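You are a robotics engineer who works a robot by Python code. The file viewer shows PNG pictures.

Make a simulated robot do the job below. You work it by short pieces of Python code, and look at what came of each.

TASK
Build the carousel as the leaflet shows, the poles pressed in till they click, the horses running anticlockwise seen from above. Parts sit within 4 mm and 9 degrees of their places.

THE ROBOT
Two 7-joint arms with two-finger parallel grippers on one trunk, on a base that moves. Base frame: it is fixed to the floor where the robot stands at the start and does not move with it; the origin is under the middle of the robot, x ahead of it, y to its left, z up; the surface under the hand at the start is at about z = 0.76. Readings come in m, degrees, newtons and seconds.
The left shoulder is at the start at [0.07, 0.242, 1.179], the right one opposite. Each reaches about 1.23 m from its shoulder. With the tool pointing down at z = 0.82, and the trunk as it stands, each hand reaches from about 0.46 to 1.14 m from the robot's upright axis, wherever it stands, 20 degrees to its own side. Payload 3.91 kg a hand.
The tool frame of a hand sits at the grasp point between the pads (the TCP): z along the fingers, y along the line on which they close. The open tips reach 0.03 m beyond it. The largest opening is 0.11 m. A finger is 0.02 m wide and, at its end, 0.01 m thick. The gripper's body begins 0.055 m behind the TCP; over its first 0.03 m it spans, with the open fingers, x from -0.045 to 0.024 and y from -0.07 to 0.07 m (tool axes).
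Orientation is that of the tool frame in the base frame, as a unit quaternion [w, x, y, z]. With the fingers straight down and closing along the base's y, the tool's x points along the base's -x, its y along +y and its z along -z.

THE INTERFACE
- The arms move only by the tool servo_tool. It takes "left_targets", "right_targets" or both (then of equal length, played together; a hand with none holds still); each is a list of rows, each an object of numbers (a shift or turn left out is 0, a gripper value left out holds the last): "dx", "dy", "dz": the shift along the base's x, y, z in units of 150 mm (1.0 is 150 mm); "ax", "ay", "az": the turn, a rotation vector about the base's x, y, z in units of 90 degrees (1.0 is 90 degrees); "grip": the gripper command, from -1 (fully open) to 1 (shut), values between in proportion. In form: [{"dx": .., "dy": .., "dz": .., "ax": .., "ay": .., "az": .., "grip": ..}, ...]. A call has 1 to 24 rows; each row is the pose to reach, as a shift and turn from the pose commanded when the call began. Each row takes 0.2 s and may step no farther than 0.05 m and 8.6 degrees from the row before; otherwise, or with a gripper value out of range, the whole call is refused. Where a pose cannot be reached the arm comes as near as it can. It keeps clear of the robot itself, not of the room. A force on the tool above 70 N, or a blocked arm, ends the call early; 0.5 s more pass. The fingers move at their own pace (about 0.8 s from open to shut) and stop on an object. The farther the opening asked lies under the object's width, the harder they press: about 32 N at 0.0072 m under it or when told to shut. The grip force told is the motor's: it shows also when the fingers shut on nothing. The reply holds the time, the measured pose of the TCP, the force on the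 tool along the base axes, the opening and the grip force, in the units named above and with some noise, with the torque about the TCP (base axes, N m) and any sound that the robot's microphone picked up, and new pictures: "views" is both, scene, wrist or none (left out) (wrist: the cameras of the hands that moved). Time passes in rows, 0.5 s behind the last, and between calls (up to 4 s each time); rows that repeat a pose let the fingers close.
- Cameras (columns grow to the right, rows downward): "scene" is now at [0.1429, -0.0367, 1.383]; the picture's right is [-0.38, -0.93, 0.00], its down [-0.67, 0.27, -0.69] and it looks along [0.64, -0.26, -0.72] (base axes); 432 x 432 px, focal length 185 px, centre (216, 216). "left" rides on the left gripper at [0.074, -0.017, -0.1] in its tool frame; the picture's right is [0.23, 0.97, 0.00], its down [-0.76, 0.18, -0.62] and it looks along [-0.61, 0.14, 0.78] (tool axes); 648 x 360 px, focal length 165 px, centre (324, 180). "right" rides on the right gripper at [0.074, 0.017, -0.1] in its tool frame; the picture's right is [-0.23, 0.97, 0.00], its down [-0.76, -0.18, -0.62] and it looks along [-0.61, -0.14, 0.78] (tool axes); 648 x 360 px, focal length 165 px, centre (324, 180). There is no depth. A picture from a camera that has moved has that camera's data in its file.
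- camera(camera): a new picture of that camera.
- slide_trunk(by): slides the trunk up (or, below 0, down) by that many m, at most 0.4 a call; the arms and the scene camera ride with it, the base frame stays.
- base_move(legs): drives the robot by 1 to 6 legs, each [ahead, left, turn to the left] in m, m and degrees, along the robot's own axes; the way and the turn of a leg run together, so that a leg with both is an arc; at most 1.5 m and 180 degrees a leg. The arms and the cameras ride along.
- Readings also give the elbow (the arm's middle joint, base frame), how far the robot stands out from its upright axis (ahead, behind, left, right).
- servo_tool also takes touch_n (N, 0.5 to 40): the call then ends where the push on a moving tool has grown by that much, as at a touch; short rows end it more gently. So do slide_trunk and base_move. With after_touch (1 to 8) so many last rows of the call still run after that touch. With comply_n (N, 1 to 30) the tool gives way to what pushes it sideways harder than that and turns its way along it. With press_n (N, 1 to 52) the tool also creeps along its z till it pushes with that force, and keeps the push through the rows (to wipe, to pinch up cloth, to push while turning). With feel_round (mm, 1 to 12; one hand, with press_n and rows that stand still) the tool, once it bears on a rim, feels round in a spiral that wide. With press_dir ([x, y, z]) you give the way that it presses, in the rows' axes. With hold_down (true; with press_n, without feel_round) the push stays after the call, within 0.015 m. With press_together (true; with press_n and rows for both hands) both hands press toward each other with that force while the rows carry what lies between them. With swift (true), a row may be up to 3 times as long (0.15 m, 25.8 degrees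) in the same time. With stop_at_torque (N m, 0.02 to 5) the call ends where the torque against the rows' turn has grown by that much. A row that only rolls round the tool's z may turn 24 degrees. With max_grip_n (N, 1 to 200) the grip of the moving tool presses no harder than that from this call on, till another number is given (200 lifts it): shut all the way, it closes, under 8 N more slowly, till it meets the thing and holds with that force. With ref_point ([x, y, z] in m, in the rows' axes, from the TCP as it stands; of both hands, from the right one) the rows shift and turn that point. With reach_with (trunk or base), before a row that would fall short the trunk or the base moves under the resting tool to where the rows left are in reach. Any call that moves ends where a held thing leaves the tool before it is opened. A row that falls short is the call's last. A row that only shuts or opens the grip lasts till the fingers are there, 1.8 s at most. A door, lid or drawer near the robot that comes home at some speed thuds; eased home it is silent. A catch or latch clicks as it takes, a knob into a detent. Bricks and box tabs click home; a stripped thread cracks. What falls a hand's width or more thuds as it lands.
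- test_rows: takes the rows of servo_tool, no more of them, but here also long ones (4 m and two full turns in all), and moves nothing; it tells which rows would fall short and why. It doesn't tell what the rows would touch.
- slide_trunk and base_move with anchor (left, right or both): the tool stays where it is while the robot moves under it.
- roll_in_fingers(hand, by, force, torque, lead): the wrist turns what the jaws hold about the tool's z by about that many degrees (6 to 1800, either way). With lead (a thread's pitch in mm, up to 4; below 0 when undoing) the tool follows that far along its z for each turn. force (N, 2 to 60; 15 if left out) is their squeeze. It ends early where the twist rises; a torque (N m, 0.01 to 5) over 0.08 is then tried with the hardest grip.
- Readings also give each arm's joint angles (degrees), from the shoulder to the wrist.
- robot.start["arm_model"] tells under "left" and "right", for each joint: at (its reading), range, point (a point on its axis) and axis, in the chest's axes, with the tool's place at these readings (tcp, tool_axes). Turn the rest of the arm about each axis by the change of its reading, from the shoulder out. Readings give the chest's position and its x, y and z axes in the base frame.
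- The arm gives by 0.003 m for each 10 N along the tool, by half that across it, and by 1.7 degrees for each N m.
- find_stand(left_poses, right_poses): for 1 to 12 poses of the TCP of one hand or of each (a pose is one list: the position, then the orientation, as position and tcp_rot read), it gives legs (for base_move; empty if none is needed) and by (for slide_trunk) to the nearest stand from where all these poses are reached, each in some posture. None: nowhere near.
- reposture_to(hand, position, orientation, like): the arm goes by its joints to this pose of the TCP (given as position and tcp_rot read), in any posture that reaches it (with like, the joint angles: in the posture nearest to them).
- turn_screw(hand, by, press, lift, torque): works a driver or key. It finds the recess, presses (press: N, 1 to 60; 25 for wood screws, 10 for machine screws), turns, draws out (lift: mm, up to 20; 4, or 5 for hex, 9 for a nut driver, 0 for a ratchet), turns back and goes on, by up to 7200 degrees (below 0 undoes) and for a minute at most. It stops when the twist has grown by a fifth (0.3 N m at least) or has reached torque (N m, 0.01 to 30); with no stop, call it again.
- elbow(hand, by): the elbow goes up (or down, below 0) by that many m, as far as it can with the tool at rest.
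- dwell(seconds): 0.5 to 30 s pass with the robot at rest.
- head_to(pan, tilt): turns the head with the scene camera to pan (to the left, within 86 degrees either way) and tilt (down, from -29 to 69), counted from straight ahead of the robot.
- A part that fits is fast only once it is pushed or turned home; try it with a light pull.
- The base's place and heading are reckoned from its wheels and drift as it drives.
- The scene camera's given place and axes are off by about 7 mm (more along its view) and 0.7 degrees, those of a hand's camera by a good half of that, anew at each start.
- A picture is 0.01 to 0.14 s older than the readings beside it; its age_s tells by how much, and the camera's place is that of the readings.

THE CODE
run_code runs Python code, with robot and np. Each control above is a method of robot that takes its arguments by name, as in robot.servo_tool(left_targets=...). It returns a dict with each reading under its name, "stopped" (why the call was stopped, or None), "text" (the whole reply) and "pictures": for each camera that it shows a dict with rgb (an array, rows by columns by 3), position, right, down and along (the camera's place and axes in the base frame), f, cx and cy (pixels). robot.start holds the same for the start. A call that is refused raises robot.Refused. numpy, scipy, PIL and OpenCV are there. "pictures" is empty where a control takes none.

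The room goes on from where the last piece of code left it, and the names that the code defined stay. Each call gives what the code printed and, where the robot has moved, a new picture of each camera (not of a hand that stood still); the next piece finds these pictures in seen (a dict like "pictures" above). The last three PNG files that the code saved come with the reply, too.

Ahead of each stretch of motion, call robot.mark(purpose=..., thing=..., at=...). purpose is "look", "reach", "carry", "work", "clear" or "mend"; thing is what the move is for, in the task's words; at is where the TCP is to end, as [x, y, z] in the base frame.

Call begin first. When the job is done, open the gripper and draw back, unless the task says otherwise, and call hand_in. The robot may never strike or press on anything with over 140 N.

Request:
begin()

```text
The code runs in /workdir/runs/start0.
clock: 0.0
left_position: [0.911, 0.1109, 1.0687]
left_tcp_rot: [-0.001, 0.001, 1.0, 0.001]
left_contact_force: [-0.4, -0.9, 0.2]
left_moment: [-0.03, 0.04, 0.01]
left_width: 0.1102
left_grasp_force: 0.1
left_joint angles: [74.0, 22.7, -53.2, 80.0, 67.8, -115.7, 47.1]
left_elbow: [0.5682, 0.4238, 1.0591]
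right_position: [0.5795, -0.4594, 1.0419]
right_tcp_rot: [-0.001, 0.0, 1.0, 0.0]
right_contact_force: [-0.3, -0.6, 0.4]
right_moment: [0.01, -0.05, -0.01]
right_width: 0.11
right_grasp_force: 0.0
right_joint angles: [40.6, 73.6, -26.4, 125.2, -92.0, 109.4, -136.1]
right_elbow: [0.2074, -0.7578, 1.0736]
trunk travel left (down, up): [-0.624, 0.316]
robot x, y, heading: [0.0022, 0.0011, 0.2]
stands out: [0.979, 0.27, 0.521, 0.855]
chest position: [0.0117, -0.0034, 1.1764]
chest axes: [[1.0, 0.0, -0.0092], [0.0, 1.0, 0.0029], [0.0092, -0.0029, 1.0]]
head pan, tilt: [-22.2, 45.5]
at 0 s; pictures: scene, right, left
```

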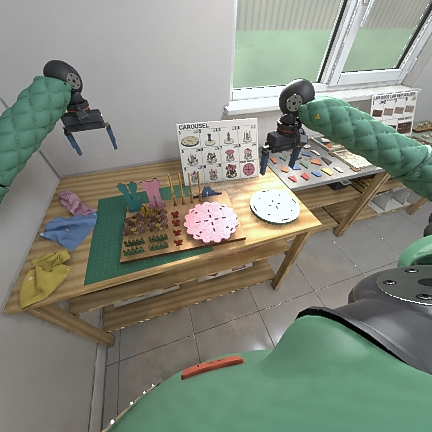

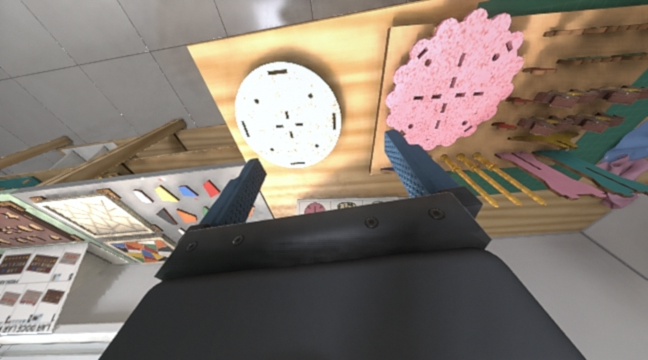

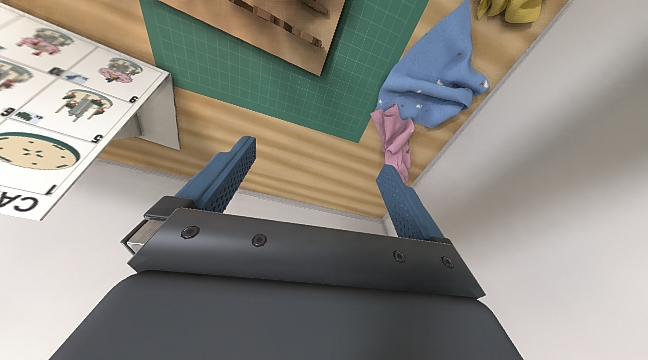

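```python
from PIL import Image
import cv2, json
print(robot.start.keys())
P=robot.start['pictures']
for k,v in P.items():
    print(k,{a:(b if a!='rgb' else b.shape) for a,b in v.items()})
def crop(pic,x0,y0,x1,y1,s,name):
    im=pic['rgb'] if isinstance(pic,dict) else pic
    c=cv2.resize(np.ascontiguousarray(im[y0:y1,x0:x1]),None,fx=s,fy=s,interpolation=cv2.INTER_CUBIC)
    Image.fromarray(c).save(name)
crop(P['scene'],165,110,275,195,10,'leaf.png')
crop(P['scene'],100,160,320,275,6,'tray.png')
crop(P['right'],200,0,648,230,3,'r.png')
print(robot.start['arm_model'])
```

```text
dict_keys(['stopped', 'text', 'clock', 'left_position', 'left_tcp_rot', 'left_contact_force', 'left_moment', 'left_width', 'left_grasp_force', 'left_joint angles', 'left_elbow', 'right_position', 'right_tcp_rot', 'right_contact_force', 'right_moment', 'right_width', 'right_grasp_force', 'right_joint angles', 'right_elbow', 'trunk travel left (down, up)', 'robot x, y, heading', 'stands out', 'chest position', 'chest axes', 'head pan, tilt', 'pictures', 'arm_model'])
scene {'position': array([ 0.1429, -0.0367,  1.383 ]), 'right': array([-3.779e-01, -9.258e-01,  8.000e-04]), 'down': array([-0.6669,  0.2716, -0.6939]), 'along': array([ 0.6422, -0.2628, -0.7201]), 'f': 185.4, 'cx': 216.0, 'cy': 216.0, 'age_s': 0.031, 'rgb': (432, 432, 3)}
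right {'position': array([ 0.5057, -0.4431,  1.1423]), 'right': array([0.227 , 0.9739, 0.001 ]), 'down': array([ 0.7619, -0.1782,  0.6226]), 'along': array([ 0.6066, -0.1407, -0.7825]), 'f': 164.6, 'cx': 324.0, 'cy': 180.0, 'age_s': 0.05, 'rgb': (360, 648, 3)}
left {'position': array([0.8377, 0.0933, 1.167 ]), 'right': array([-0.2283,  0.9736,  0.0021]), 'down': array([0.7607, 0.177 , 0.6245]), 'along': array([ 0.6076,  0.1442, -0.7811]), 'f': 164.6, 'cx': 324.0, 'cy': 180.0, 'age_s': 0.048, 'rgb': (360, 648, 3)}
{'left': {'at': [74.04, 22.75, -53.2, 79.97, 67.76, -115.67, 47.11], 'range': [[-66.0, 170.0], [-23.0, 147.0], [-147.0, 147.0], [2.0, 144.0], [-164.0, 164.0], [-115.0, 115.0], [-172.0, 172.0]], 'point': [[0.0591, 0.1592, 0.0008], [0.0591, 0.2459, 0.0006], [0.2034, 0.3085, -0.0394], [0.5569, 0.4273, -0.1142], [0.6832, 0.3409, -0.0551], [0.8888, 0.1174, 0.0966], [0.8897, 0.1172, 0.0416]], 'axis': [[0.0, -1.0, 0.0029], [0.266, 0.0028, 0.964], [-0.889, -0.386, 0.2464], [0.0103, -0.5548, -0.8319], [-0.6056, 0.6585, -0.4467], [-0.7326, -0.6806, -0.0101], [-0.0176, 0.0042, 0.9998]], 'slides': [False, False, False, False, False, False, False], 'tcp': [0.8921, 0.1166, -0.0934], 'tool_axes': [[-0.9998, 0.0, -0.0176], [0.0001, 1.0, -0.0042], [0.0176, -0.0042, -0.9998]]}, 'right': {'at': [40.63, 73.61, -26.4, 125.15, -91.99, 109.37, -136.1], 'range': [[-66.0, 170.0], [-23.0, 147.0], [-147.0, 147.0], [2.0, 144.0], [-164.0, 164.0], [-115.0, 115.0], [-172.0, 172.0]], 'point': [[0.0591, -0.1525, 0.0017], [0.0591, -0.2391, 0.002], [0.0892, -0.3949, -0.032], [0.195, -0.7536, -0.1015], [0.3287, -0.6753, -0.0478], [0.5575, -0.4526, 0.0675], [0.5584, -0.4529, 0.0125]], 'axis': [[0.0, -1.0, 0.0029], [-0.7529, -0.0019, -0.6581], [0.1856, -0.96, -0.2097], [-0.2307, -0.25, 0.9404], [0.674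, 0.6559, 0.3398], [-0.6933, 0.7205, -0.0155], [0.0169, -0.0052, -0.9998]], 'slides': [False, False, False, False, False, False, False], 'tcp': [0.5607, -0.4536, -0.1225], 'tool_axes': [[-0.9999, -0.0001, -0.0169], [0.0, 1.0, -0.0052], [0.0169, -0.0052, -0.9998]]}}
at 0 s; pictures: leaf.png, tray.png, r.png
```

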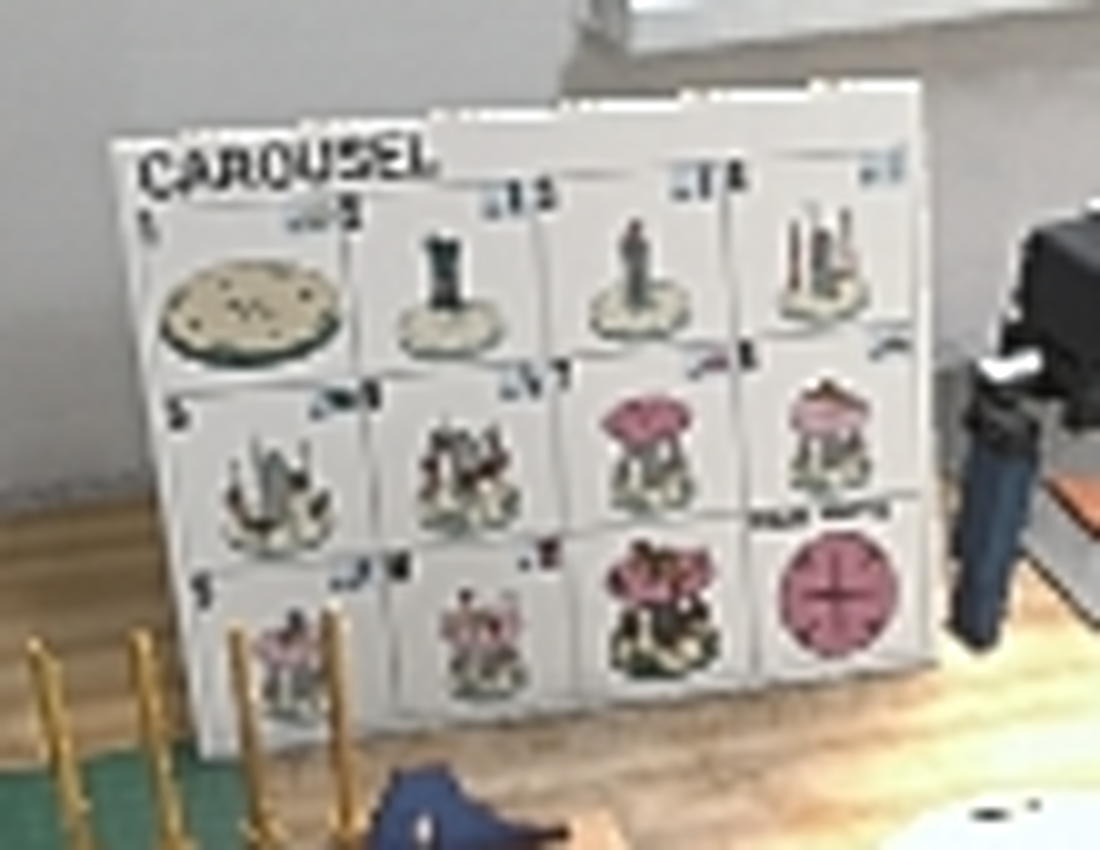

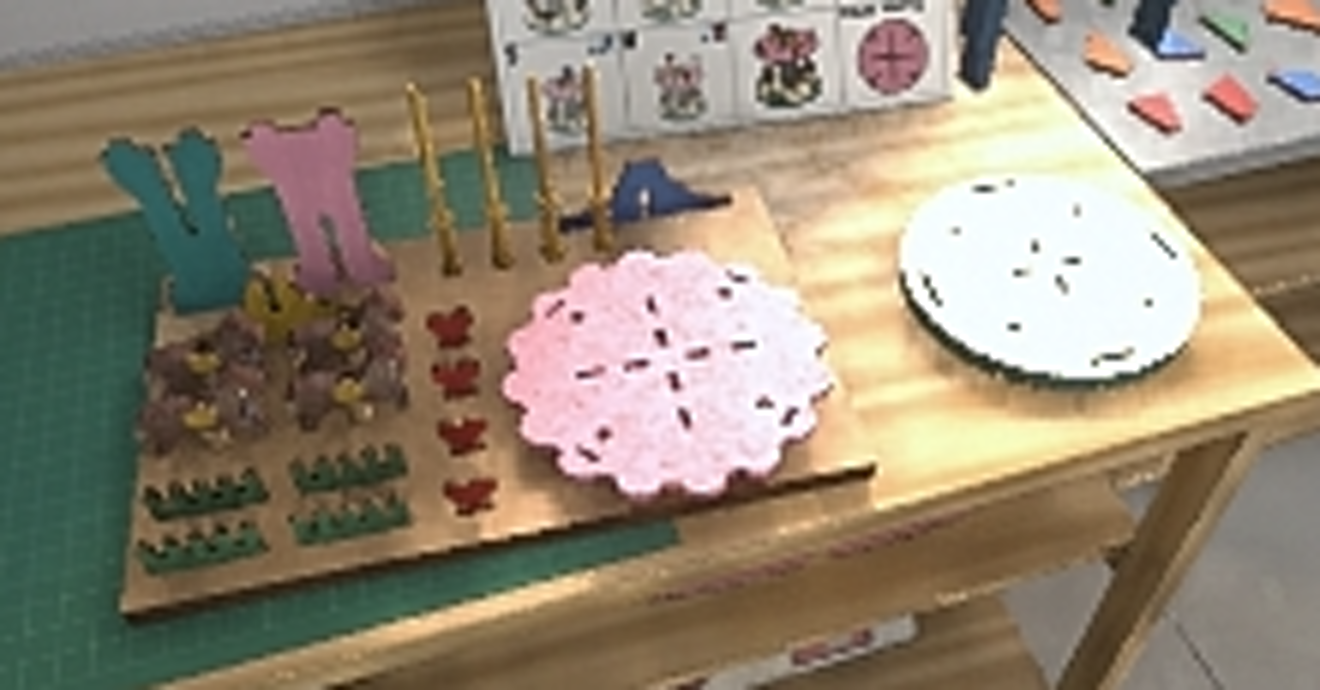

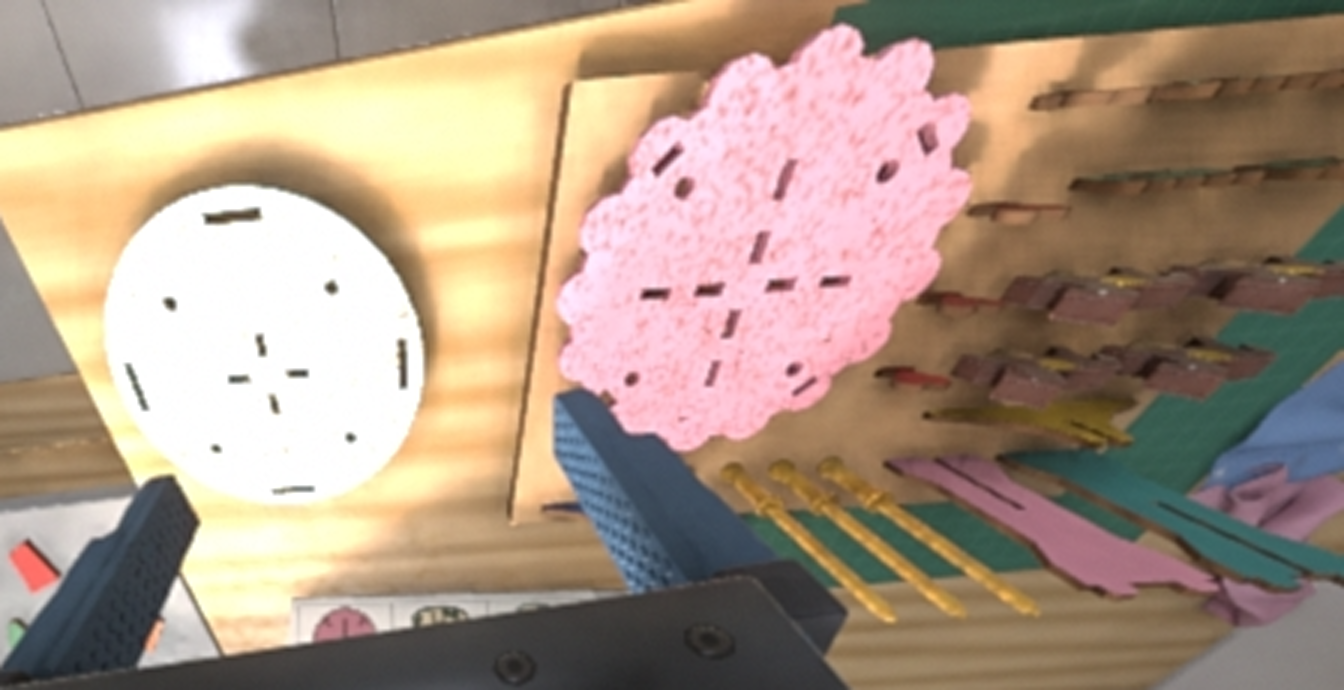

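```python
from scipy.spatial.transform import Rotation as Rot
def cam(name,n=1):
    ims=[]
    for i in range(n):
        r=robot.camera(camera=name)
        p=r['pictures'][name]; ims.append(p['rgb'].astype(np.float32))
    p=dict(p); p['rgb']=np.clip(np.mean(ims,0)+0.5,0,255).astype(np.uint8)
    return p
def ray(p,u,v):
    d=p['along']+p['right']*(u-p['cx'])/p['f']+p['down']*(v-p['cy'])/p['f']
    return d/np.linalg.norm(d)
def onz(p,u,v,z):
    d=ray(p,u,v); return p['position']+d*(z-p['position'][2])/d[2]
def proj(p,X):
    X=np.asarray(X,float)-p['position']
    a=X@p['along']
    return np.stack([p['cx']+p['f']*(X@p['right'])/a,p['cy']+p['f']*(X@p['down'])/a],-1)
def tri(obs):
    A=np.zeros((3,3));b=np.zeros(3)
    for p,u,v in obs:
        d=ray(p,u,v);M=np.eye(3)-np.outer(d,d);A+=M;b+=M@p['position']
    X=np.linalg.solve(A,b)
    return X,[np.round(proj(p,X)-[u,v],1) for p,u,v in obs]
def rect(p,O,U,V,w,h,res,interp=cv2.INTER_CUBIC):
    a,b=np.meshgrid(np.arange(int(w/res))*res,np.arange(int(h/res))*res)
    X=np.array(O)+a[...,None]*np.array(U)+b[...,None]*np.array(V)
    uv=proj(p,X).astype(np.float32)
    return cv2.remap(p['rgb'],uv[...,0],uv[...,1],interp)
def ortho(p,x0,x1,y0,y1,z,res,name=None,grid=0.05):
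    im=rect(p,[x1,y1,z],[0,-1,0],[-1,0,0],y1-y0,x1-x0,res).copy()
    if grid:
        for x in np.arange(np.ceil(x0/grid)*grid,x1,grid):
            r=int(round((x1-x)/res)); cv2.line(im,(0,r),(12,r),(255,0,0),1); cv2.putText(im,'%.3f'%x,(14,r+4),0,0.4,(255,0,0),1)
            for y in np.arange(np.ceil(y0/grid)*grid,y1,grid):
                c=int(round((y1-y)/res)); cv2.drawMarker(im,(c,r),(0,0,255),cv2.MARKER_CROSS,5,1)
        for y in np.arange(np.ceil(y0/grid)*grid,y1,grid):
            c=int(round((y1-y)/res)); cv2.line(im,(c,0),(c,12),(255,0,0),1); cv2.putText(im,'%.2f'%y,(c-18,24),0,0.4,(255,0,0),1)
    if name: Image.fromarray(im).save(name)
    return im
r=robot.camera(camera='scene'); print(r['text'])
S0=cam('scene',6); R0=cam('right',4); L0=cam('left',4)
ortho(S0,0.35,1.05,-0.7,0.4,0.77,0.0008,'o1.png')
ortho(R0,0.35,1.05,-0.7,0.4,0.77,0.0008,'o2.png')
crop(L0,0,0,200,230,5,'l.png')
```

```text
taken
at 0 s; pictures: o1.png, o2.png, l.png
```

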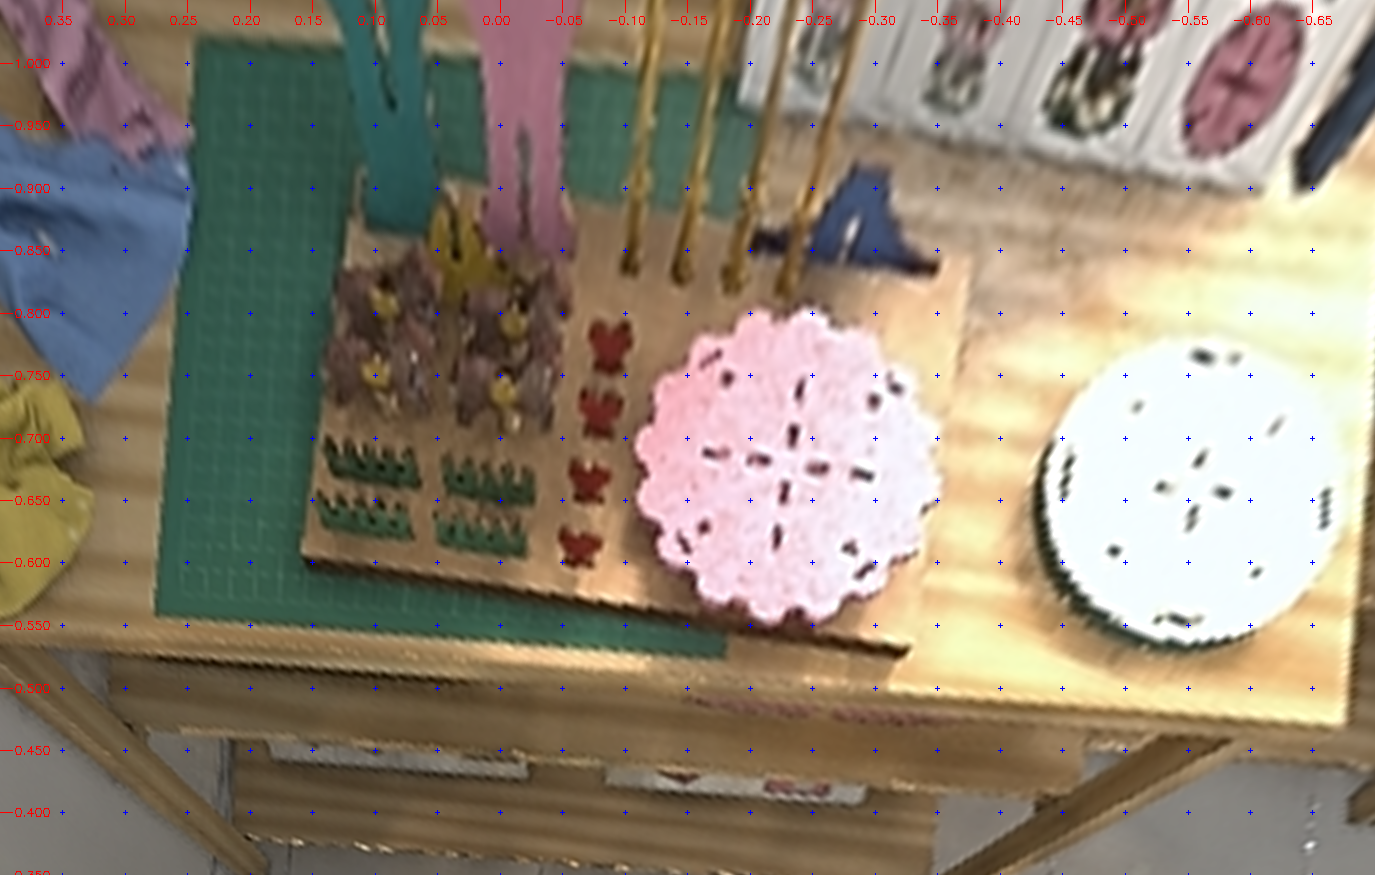

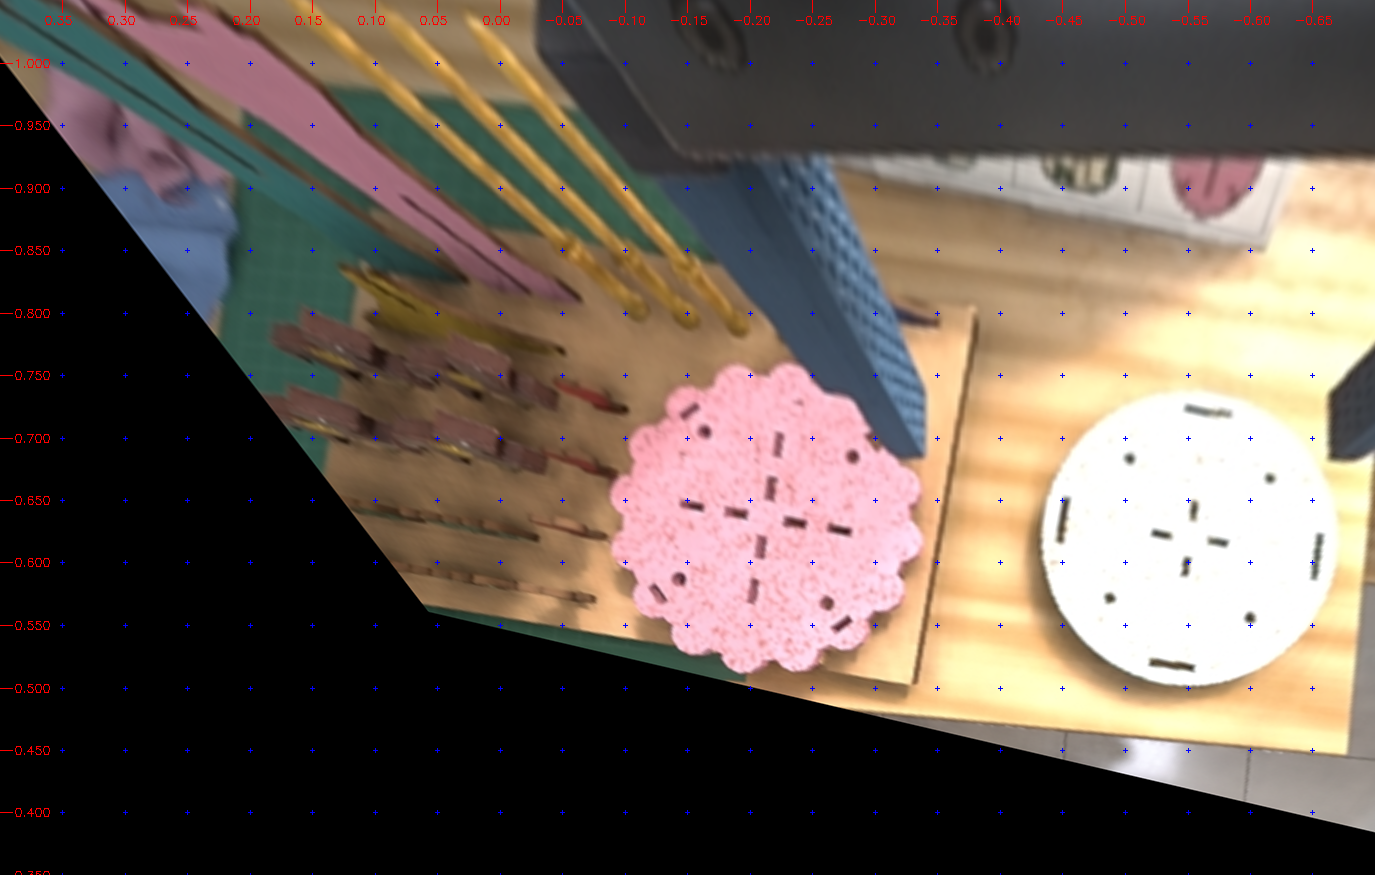

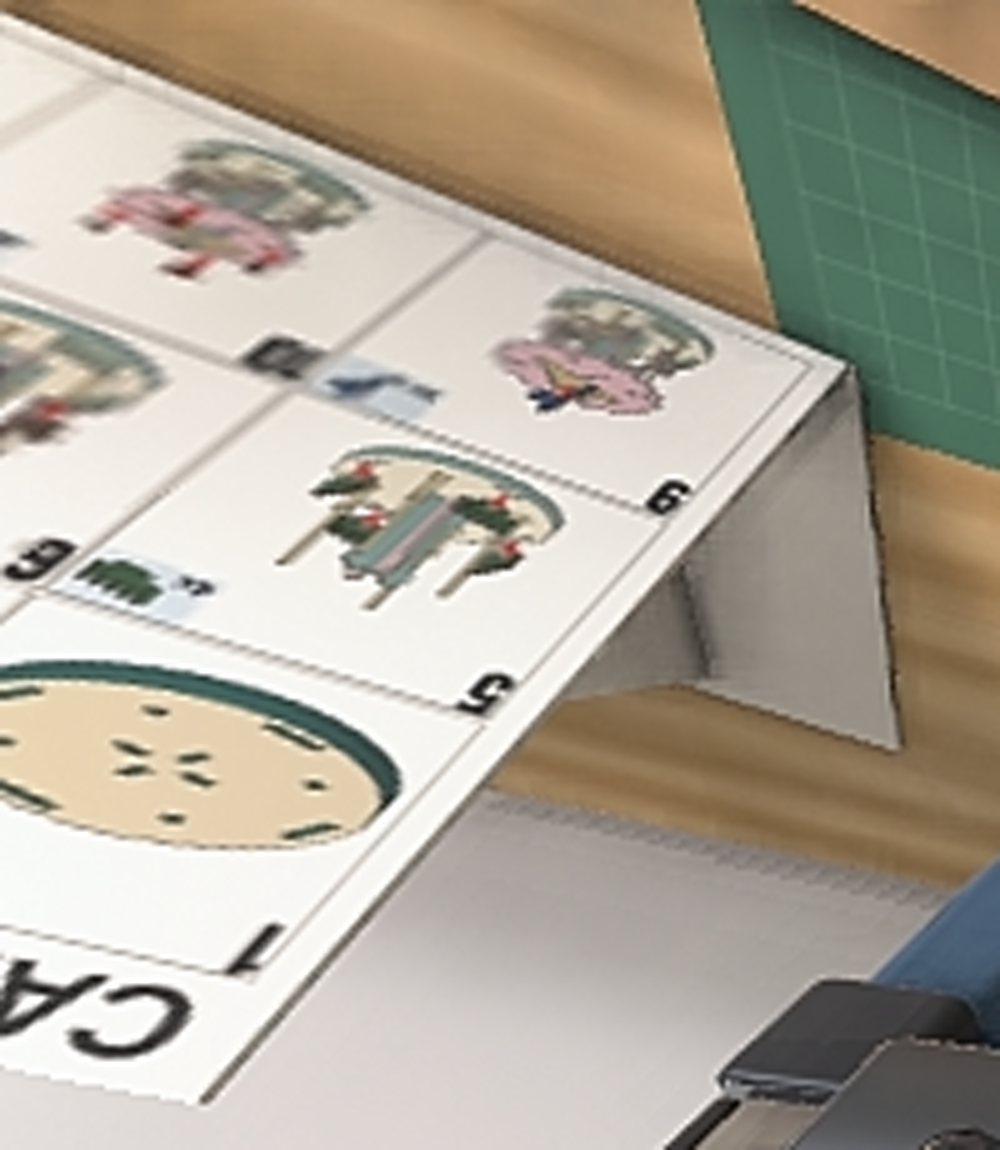

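```python
print('TL',tri([(S0,176.2,123.8),(L0,41,220.5)]))
print('BL',tri([(S0,185,186),(L0,171,72.5)]))
print('BR',tri([(S0,258.7,176.2),(R0,297.5,199.5)]))
def pix(p,x,y,z=0.77): return proj(p,[x,y,z])
def oo(c,r): return 1.05-r*0.0008,0.4-c*0.0008
for n,a,b in [('base c',(1194,489),(1190,538)),('roof c',(789,464),(766,517)),('tray FR',(908,650),(914,683)),('table corner',(1346,724),(1348,753)),('pole1',(630,268),(636,311)),('tray BR',(970,258),(975,306))]:
    ua=pix(S0,*oo(*a)); ub=pix(R0,*oo(*b))
    print(n,tri([(S0,*ua),(R0,*ub)]))
crop(S0,165,110,275,195,10,'leaf.png')
crop(S0,110,170,230,265,10,'tray.png')
crop(L0,150,0,420,150,5,'l.png')
```

```text
TL (array([ 1.08405376, -0.21378457,  1.04232662]), [array([0.1, 1.3]), array([-5.5,  4.3])])
BL (array([ 0.94060016, -0.185953  ,  0.78699547]), [array([ 0. , -0.1]), array([ 0.2, -0. ])])
BR (array([ 0.86461432, -0.60417995,  0.77638138]), [array([1.8, 1.9]), array([2.8, 3.7])])
base c (array([ 0.61743896, -0.53202337,  0.80783099]), [array([2.8, 0.8]), array([5.7, 3.4])])
roof c (array([ 0.63618016, -0.22398124,  0.80231139]), [array([1.9, 2.1]), array([3.7, 5.1])])
tray FR (array([ 0.51240671, -0.32697829,  0.78189302]), [array([2.6, 1.4]), array([4.8, 5.6])])
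table corner (array([ 0.45493585, -0.65471972,  0.79803204]), [array([ 1.5, -0.3]), array([4.5, 1.2])])
pole1 (array([ 0.8101639 , -0.10492866,  0.77707806]), [array([1.2, 2.2]), array([2.5, 4.1])])
tray BR (array([ 0.82025181, -0.37430221,  0.77270971]), [array([1.6, 2.3]), array([2.5, 4.3])])
at 0 s; pictures: leaf.png, tray.png, l.png
```

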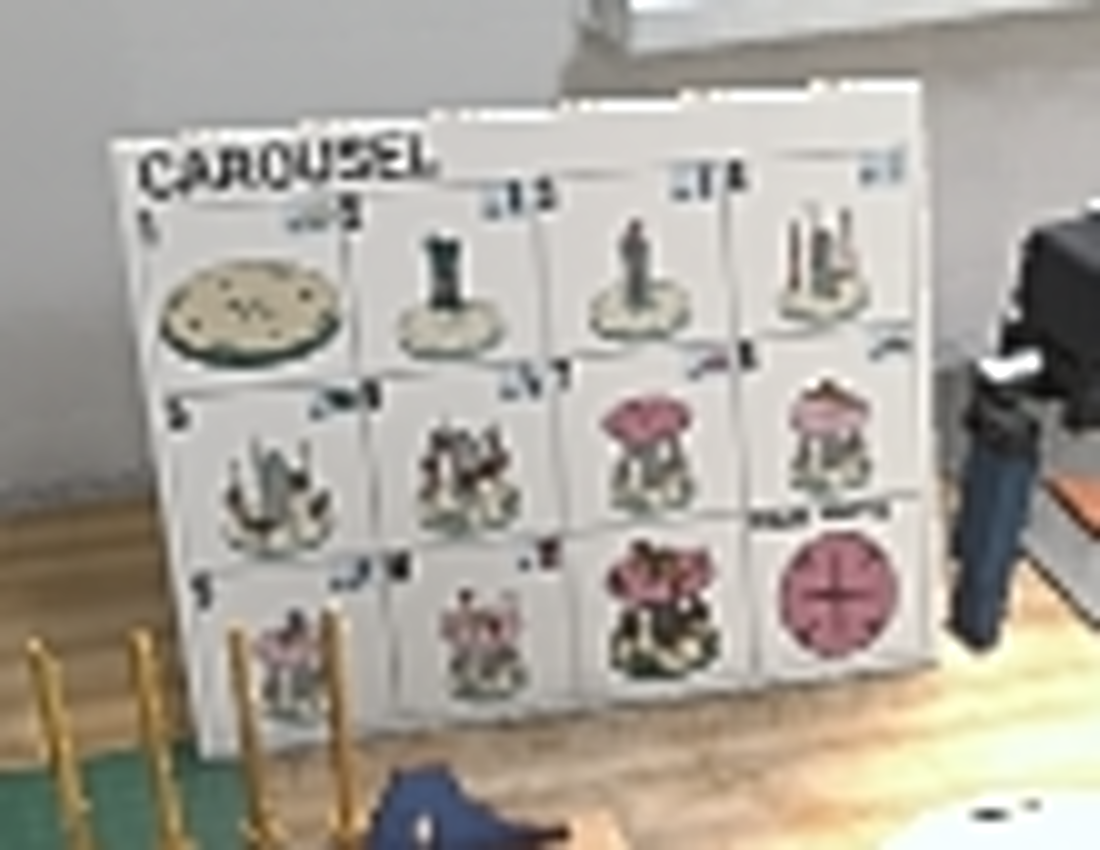

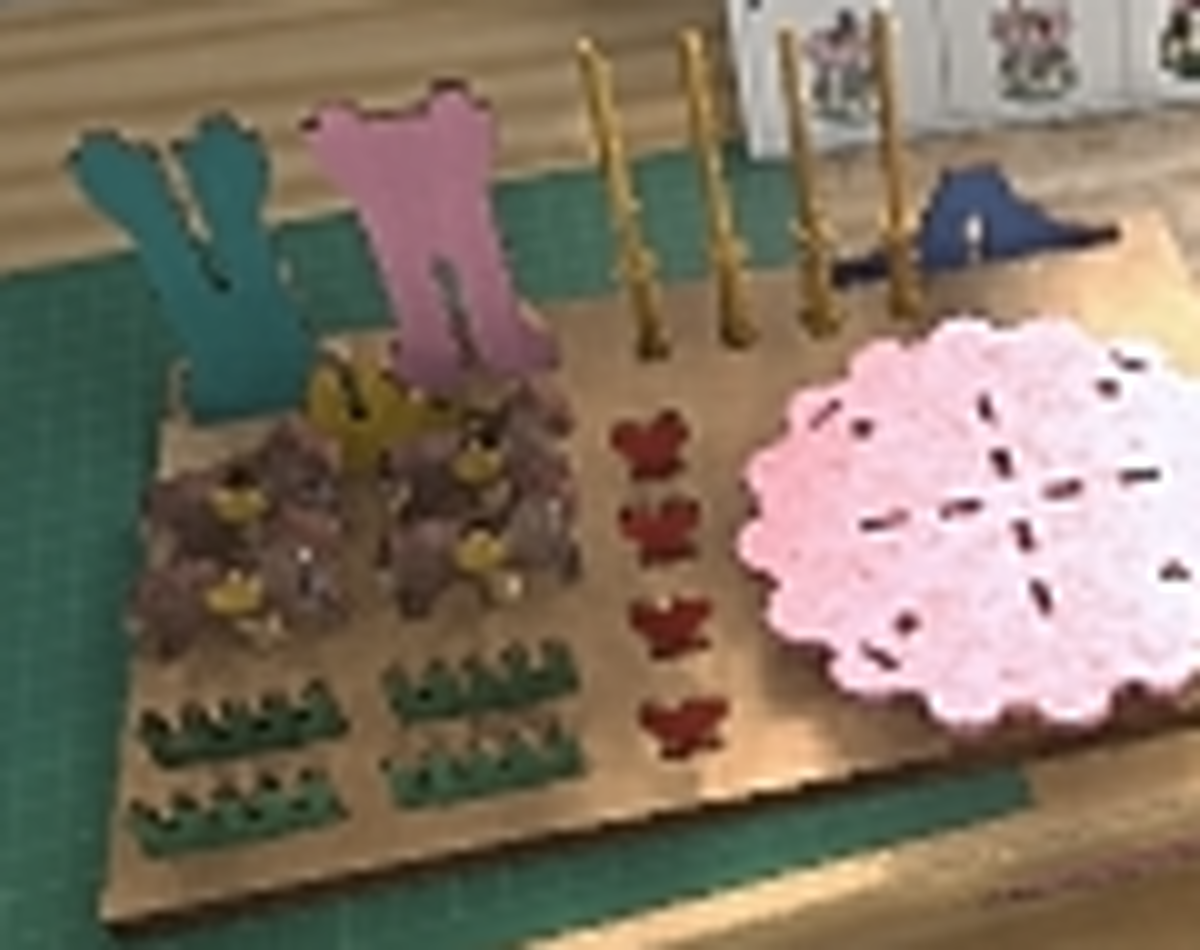

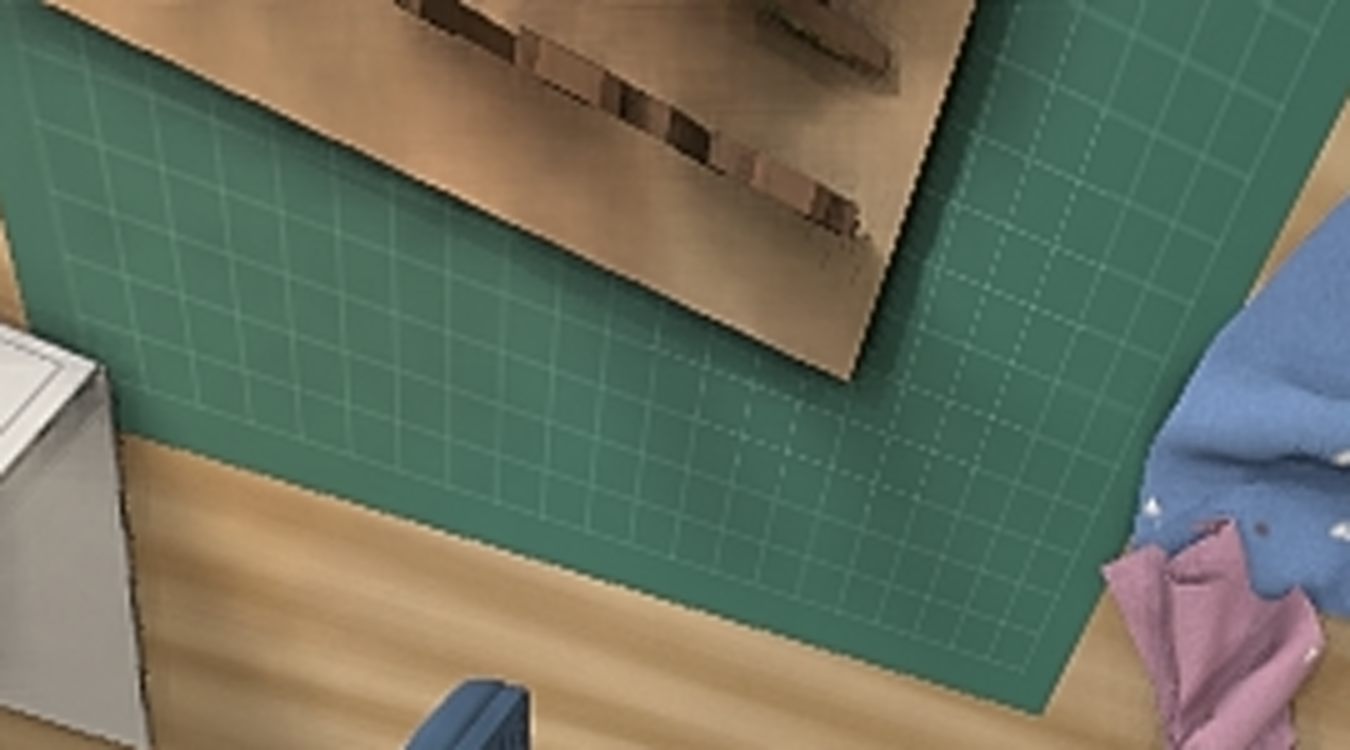

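```python
for u,v in [(291,188),(388,170),(325,224),(3,312),(431,160)]:
    print((u,v),onz(S0,u,v,0.76).round(3))
for u,v in [(275,288),(338,230),(300,312),(110,345)]:
    print('floor',(u,v),onz(S0,u,v,0.0).round(3))
crop(S0,216,60,432,330,4,'a.png')
crop(S0,30,50,130,165,8,'b.png')
crop(S0,245,70,335,185,8,'c.png')
# gripper outline from the left camera, in tool axes
def toolcam(h):
    s=1 if h=='left' else -1
    return dict(position=np.array([0.074,-0.017*s,-0.1]),right=np.array([0.2283*s,0.9736,0]),down=np.array([-0.7607,0.177*s,-0.6245]),along=np.array([-0.6076,0.1442*s,0.7811]),f=164.6,cx=324.,cy=180.)
T=toolcam('left')
for u,v in [(177,208),(128,262),(452,240),(485,295),(120,282),(478,303)]:
    d=ray(T,u,v)
    print((u,v),'x=.024',(T['position']+d*(0.024-0.074)/d[0]).round(3),'z=-.055',(T['position']+d*(0.045)/d[2]).round(3))
for u,v in [(255,137),(244,136),(255,160),(378,178),(385,165),(393,165)]:
    d=ray(T,u,v)
    print((u,v),'z=.03',(T['position']+d*(0.13)/d[2]).round(4))
```

```text
(291, 188) [ 0.741 -0.724  0.76 ]
(388, 170) [ 0.663 -1.391  0.76 ]
(325, 224) [ 0.468 -0.698  0.76 ]
(3, 312) [0.564 0.506 0.76 ]
(431, 160) [ 0.639 -1.771  0.76 ]
floor (275, 288) [ 0.51  -0.668  0.   ]
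floor (338, 230) [ 0.758 -1.562  0.   ]
floor (300, 312) [ 0.304 -0.731  0.   ]
floor (110, 345) [0.596 0.487 0.   ]
(177, 208) x=.024 [ 0.024 -0.054 -0.064] z=-.055 [ 0.011 -0.063 -0.055]
(128, 262) x=.024 [ 0.024 -0.054 -0.081] z=-.055 [-0.046 -0.106 -0.055]
(452, 240) x=.024 [ 0.024  0.051 -0.061] z=-.055 [ 0.016  0.062 -0.055]
(485, 295) x=.024 [ 0.024  0.05  -0.081] z=-.055 [-0.046  0.142 -0.055]
(120, 282) x=.024 [ 0.024 -0.052 -0.086] z=-.055 [-0.082 -0.126 -0.055]
(478, 303) x=.024 [ 0.024  0.045 -0.084] z=-.055 [-0.064  0.153 -0.055]
(255, 137) z=.03 [ 0.0045 -0.0597  0.03  ]
(244, 136) z=.03 [ 0.0034 -0.0686  0.03  ]
(255, 160) z=.03 [-0.0187 -0.0603  0.03  ]
(378, 178) z=.03 [-0.0123  0.0591  0.03  ]
(385, 165) z=.03 [0.0036 0.0588 0.03  ]
(393, 165) z=.03 [0.0053 0.0662 0.03  ]
at 0 s; pictures: a.png, b.png, c.png
```

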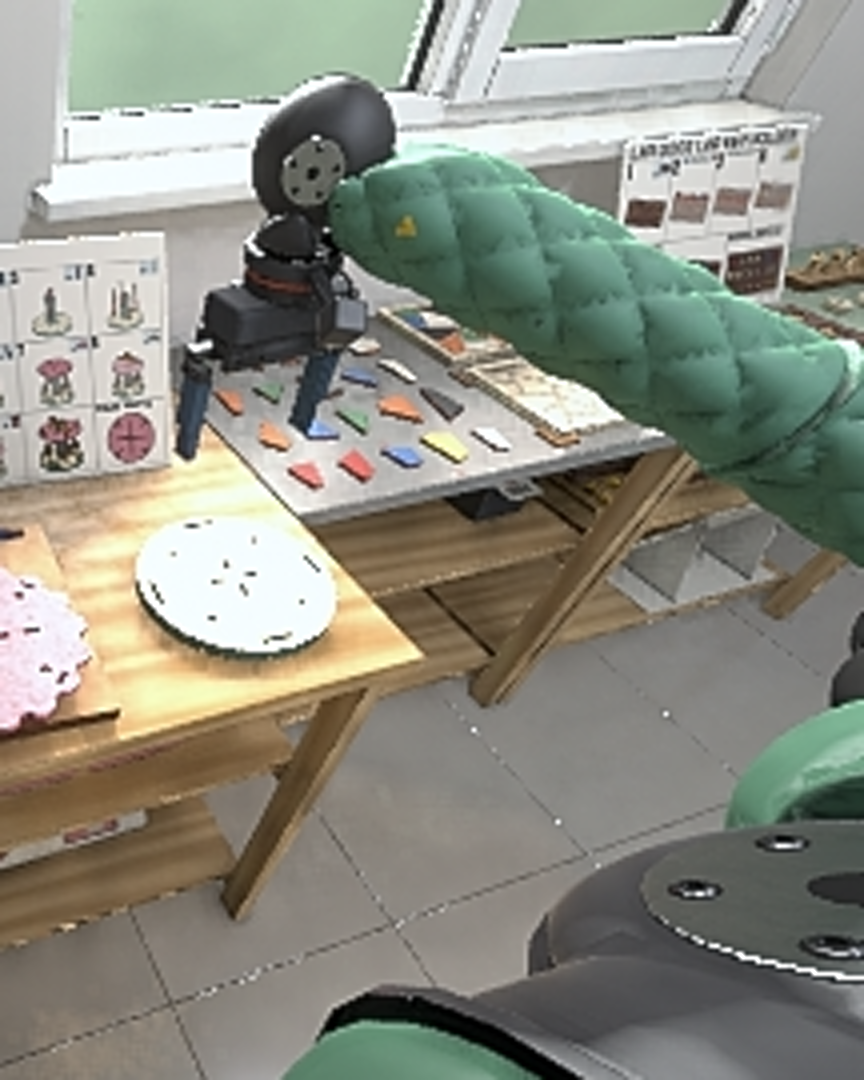

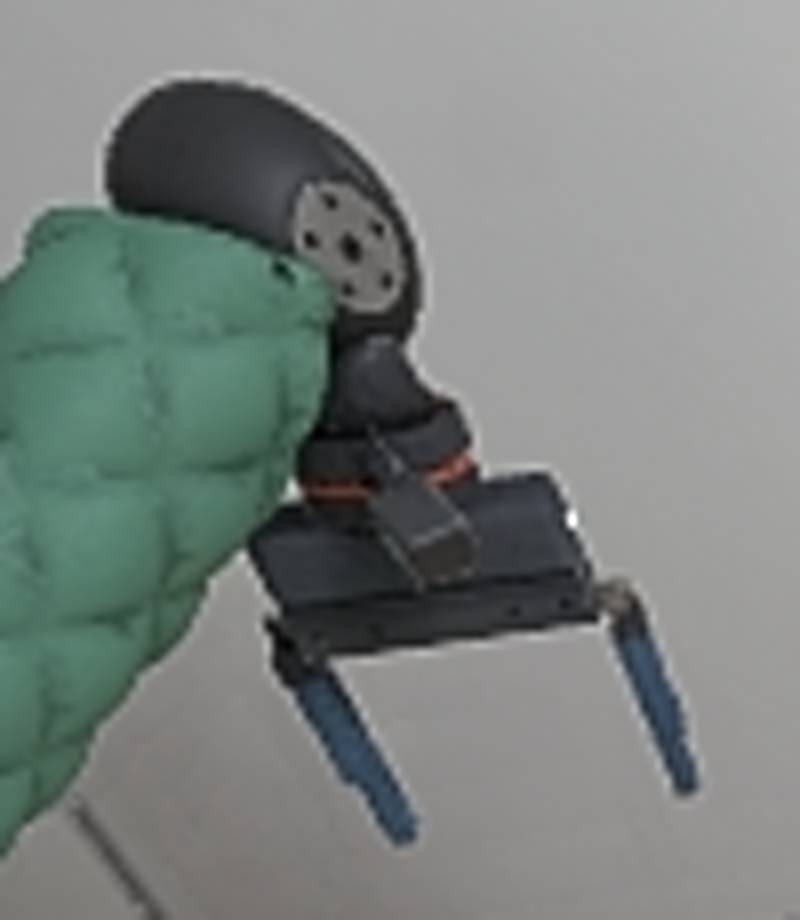

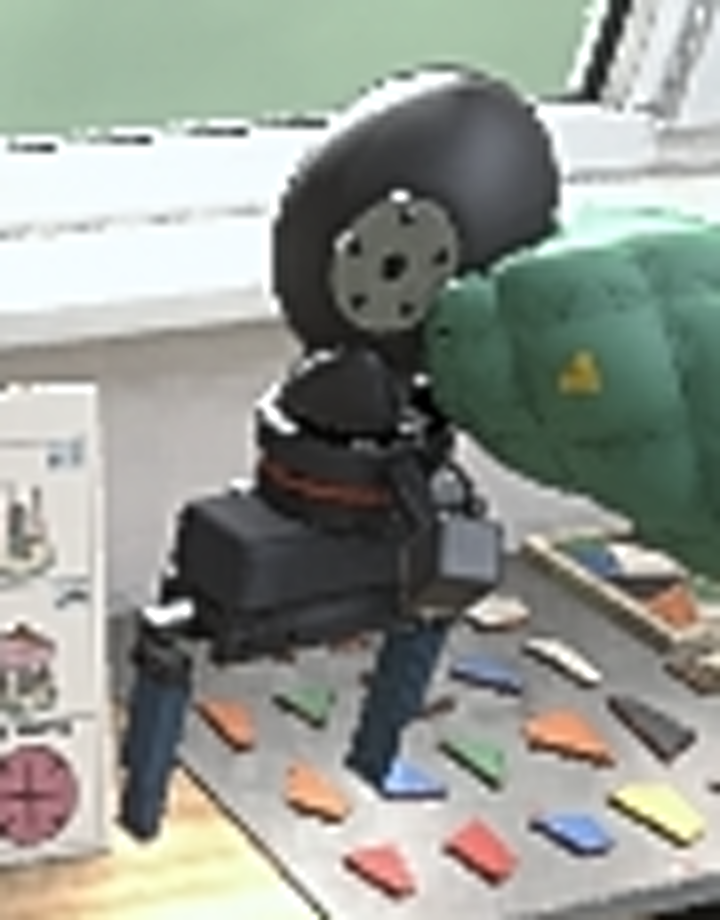

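```python
from scipy.optimize import least_squares
AM=robot.start['arm_model']
def fk(h,q,links=False):
    m=AM[h]; R=np.eye(3); t=np.zeros(3); pts=[]
    for i in range(7):
        a=np.array(m['axis'][i]); a=a/np.linalg.norm(a); p=np.array(m['point'][i])
        pts.append(R@p+t)
        Ri=Rot.from_rotvec(a*np.radians(q[i]-m['at'][i])).as_matrix()
        t=t+R@(p-Ri@p); R=R@Ri
    P=R@np.array(m['tcp'])+t; Rt=R@np.array(m['tool_axes']).T
    return (P,Rt,np.array(pts)) if links else (P,Rt)
def ik(h,P,R,q0,chest,w=0.0003):
    rg=np.array(AM[h]['range']); P=np.array(P)-chest
    def f(q):
        p,r=fk(h,q)
        return np.r_[(p-P)*10,Rot.from_matrix(r@R.T).as_rotvec()*2,w*(q-q0)]
    s=least_squares(f,np.clip(q0,rg[:,0]+1.1,rg[:,1]-1.1),bounds=(rg[:,0]+1,rg[:,1]-1))
    p,r=fk(h,s.x)
    return s.x,np.linalg.norm(p-P),np.degrees(np.linalg.norm(Rot.from_matrix(r@R.T).as_rotvec()))
def Rdown(yaw):
    # tool pointing down, its x (camera side) toward azimuth yaw
    c,s=np.cos(np.radians(yaw)),np.sin(np.radians(yaw))
    x=np.array([c,s,0]);z=np.array([0,0,-1.]);return np.c_[x,np.cross(z,x),z]
def q2R(q): return Rot.from_quat([q[1],q[2],q[3],q[0]]).as_matrix()
def R2q(R):
    q=Rot.from_matrix(R).as_quat(); return [q[3],q[0],q[1],q[2]]
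q0=np.array(robot.start['left_joint angles'])
for st in [(0,-0.45),(-0.05,-0.55)]:
  ch=np.array([0.012+st[0],st[1],1.176])
  print('stand',st)
  for P,y in [((0.85,0.07,0.93),82),((0.85,0.07,0.93),262),((0.85,0.07,1.08),262),((0.62,0.1,0.79),82),((0.62,0.1,0.79),262),((0.62,-0.54,0.95),262),((0.62,-0.54,0.95),82),((0.62,-0.54,1.08),172),((0.52,-0.54,0.82),262),((0.62,-0.65,0.82),172),((0.72,-0.55,0.82),82)]:
    q,e,a=ik('left',P,Rdown(y),q0,ch)
    print(P,y,q.round(0),round(e,4),round(a,1),(fk('left',q,True)[2][3]+ch).round(2))
```

```text
stand (0, -0.45)
(0.85, 0.07, 0.93) 82 [ 64.  56. -57.  83.  74. -99. -76.] 0.0 0.0 [0.38 0.22 1.05]
(0.85, 0.07, 0.93) 262 [  53.   49.  -38.   83.   63. -108.  101.] 0.0 0.0 [0.39 0.19 0.98]
(0.85, 0.07, 1.08) 262 [  69.   52.  -47.   83.   73. -114.  104.] 0.0 0.0 [0.41 0.21 1.08]
(0.62, 0.1, 0.79) 82 [ 50.  79. -67. 110.  77. -77. -67.] 0.0 0.0 [0.19 0.32 1.1 ]
(0.62, 0.1, 0.79) 262 [ 45.  78. -61. 110.  77. -78. 113.] 0.0 0.0 [0.18 0.32 1.09]
(0.62, -0.54, 0.95) 262 [  62.   17.  -65.  112.   70. -114.  167.] 0.0 0.0 [ 0.55 -0.08  0.95]
(0.62, -0.54, 0.95) 82 [  66.   18.  -69.  112.   74. -110.  -11.] 0.0 0.0 [ 0.56 -0.07  0.98]
(0.62, -0.54, 1.08) 172 [  76.   17.  -65.  111.   85. -114.   83.] 0.0 0.0 [ 0.59 -0.08  1.07]
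(0.52, -0.54, 0.82) 262 [  46.   17.  -68.  120.   55. -114.  169.] 0.0 0.0 [ 0.46 -0.08  0.83]
(0.62, -0.65, 0.82) 172 [  53.    6.  -69.  100.   55. -109.   73.] 0.0 0.0 [ 0.51 -0.18  0.87]
(0.72, -0.55, 0.82) 82 [ 64.  17. -76.  96.  66. -98. -24.] 0.0 0.0 [ 0.55 -0.08  0.95]
stand (-0.05, -0.55)
(0.85, 0.07, 0.93) 82 [ 68.  53. -58.  66.  72. -98. -89.] 0.0 0.0 [0.35 0.11 1.06]
(0.85, 0.07, 0.93) 262 [  60.   49.  -42.   66.   62. -104.   88.] 0.0 0.0 [0.36 0.09 1.02]
(0.85, 0.07, 1.08) 262 [  71.   49.  -42.   66.   63. -114.   88.] 0.0 0.0 [0.39 0.09 1.08]
(0.62, 0.1, 0.79) 82 [ 49.  77. -64.  96.  80. -78. -80.] 0.0 0.0 [0.15 0.22 1.09]
(0.62, 0.1, 0.79) 262 [ 45.  77. -58.  96.  79. -79. 100.] 0.0 0.0 [0.14 0.22 1.08]
(0.62, -0.54, 0.95) 262 [  60.   25.  -60.  112.   70. -114.  157.] 0.0 0.0 [ 0.47 -0.1   0.95]
(0.62, -0.54, 0.95) 82 [  66.   28.  -66.  112.   74. -109.  -21.] 0.0 0.0 [ 0.48 -0.08  0.99]
(0.62, -0.54, 1.08) 172 [  75.   26.  -63.  111.   85. -114.   73.] 0.0 0.0 [ 0.51 -0.09  1.07]
(0.52, -0.54, 0.82) 262 [  43.   26.  -59.  121.   55. -114.  158.] 0.0 0.0 [ 0.38 -0.1   0.83]
(0.62, -0.65, 0.82) 172 [  53.   15.  -66.  102.   57. -108.   66.] 0.0 0.0 [ 0.46 -0.2   0.88]
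(0.72, -0.55, 0.82) 82 [ 63.  24. -73.  95.  67. -97. -33.] 0.0 0.0 [ 0.48 -0.11  0.96]
at 0 s; pictures: none, as the robot has not moved
```

```python
def onplane(p,u,v,O,N):
    d=ray(p,u,v); return p['position']+d*((np.array(O)-p['position'])@N)/(d@np.array(N))
N0=np.array([0.99,-0.14,0])
tops=[onplane(S0,u,v,[0.81,-0.105,0],N0) for u,v in [(168.5,173.5),(198,171)]]+[onplane(S0,u,v,[0.84,0.07,0],N0) for u,v in [(131,181.5),(155,178.5)]]
print(np.round(tops,3))
assert max(t[2] for t in tops)<1.01
LOG=[]
def show(r,h='left'):
    print('t',r['clock'],'stop',r['stopped'],'pos',r[h+'_position'],'q',r[h+'_tcp_rot'],'F',r[h+'_contact_force'],'M',r[h+'_moment'],'w',r[h+'_width'],'g',r[h+'_grasp_force'])
robot.mark(purpose='look',thing='the leaflet, from a stand between the tray and the base plate',at=[0.88,-0.39,1.07])
r=robot.base_move(legs=[[-0.03,-0.50,0]])
print(r['text'])
last=r
L1=cam('left',4); S1=cam('scene',4); R1=cam('right',4)
crop(L1,130,0,520,240,3.5,'a.png')
```

```text
[[ 0.81  -0.102  0.963]
 [ 0.794 -0.222  0.956]
 [ 0.837  0.045  0.946]
 [ 0.824 -0.047  0.945]]
clock: 4.0
left_position: [0.8837, -0.3786, 1.0679]
left_tcp_rot: [-0.001, -0.002, 1.0, 0.002]
left_contact_force: [1.2, 0.4, -0.5]
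left_moment: [0.01, 0.01, 0.0]
left_width: 0.1102
left_grasp_force: 0.1
left_joint angles: [74.1, 22.7, -53.2, 79.9, 67.7, -115.7, 47.1]
left_elbow: [0.5366, -0.0666, 1.062]
right_position: [0.5552, -0.951, 1.0425]
right_tcp_rot: [-0.001, -0.002, 1.0, 0.0]
right_contact_force: [-0.1, 0.1, 0.4]
right_moment: [0.0, -0.03, 0.01]
right_width: 0.11
right_grasp_force: 0.1
right_joint angles: [40.6, 73.6, -26.4, 125.1, -91.9, 109.4, -136.1]
right_elbow: [0.1825, -1.2471, 1.0715]
trunk travel left (down, up): [-0.624, 0.316]
robot x, y, heading: [-0.0287, -0.4939, 0.2]
stands out: [0.979, 0.27, 0.521, 0.855]
chest position: [-0.016, -0.4956, 1.1783]
chest axes: [[1.0, 0.004, -0.0091], [-0.004, 1.0, 0.0032], [0.0091, -0.0032, 1.0]]
head pan, tilt: [-22.2, 45.5]
at 4 s; pictures: scene, right, left, a.png
```

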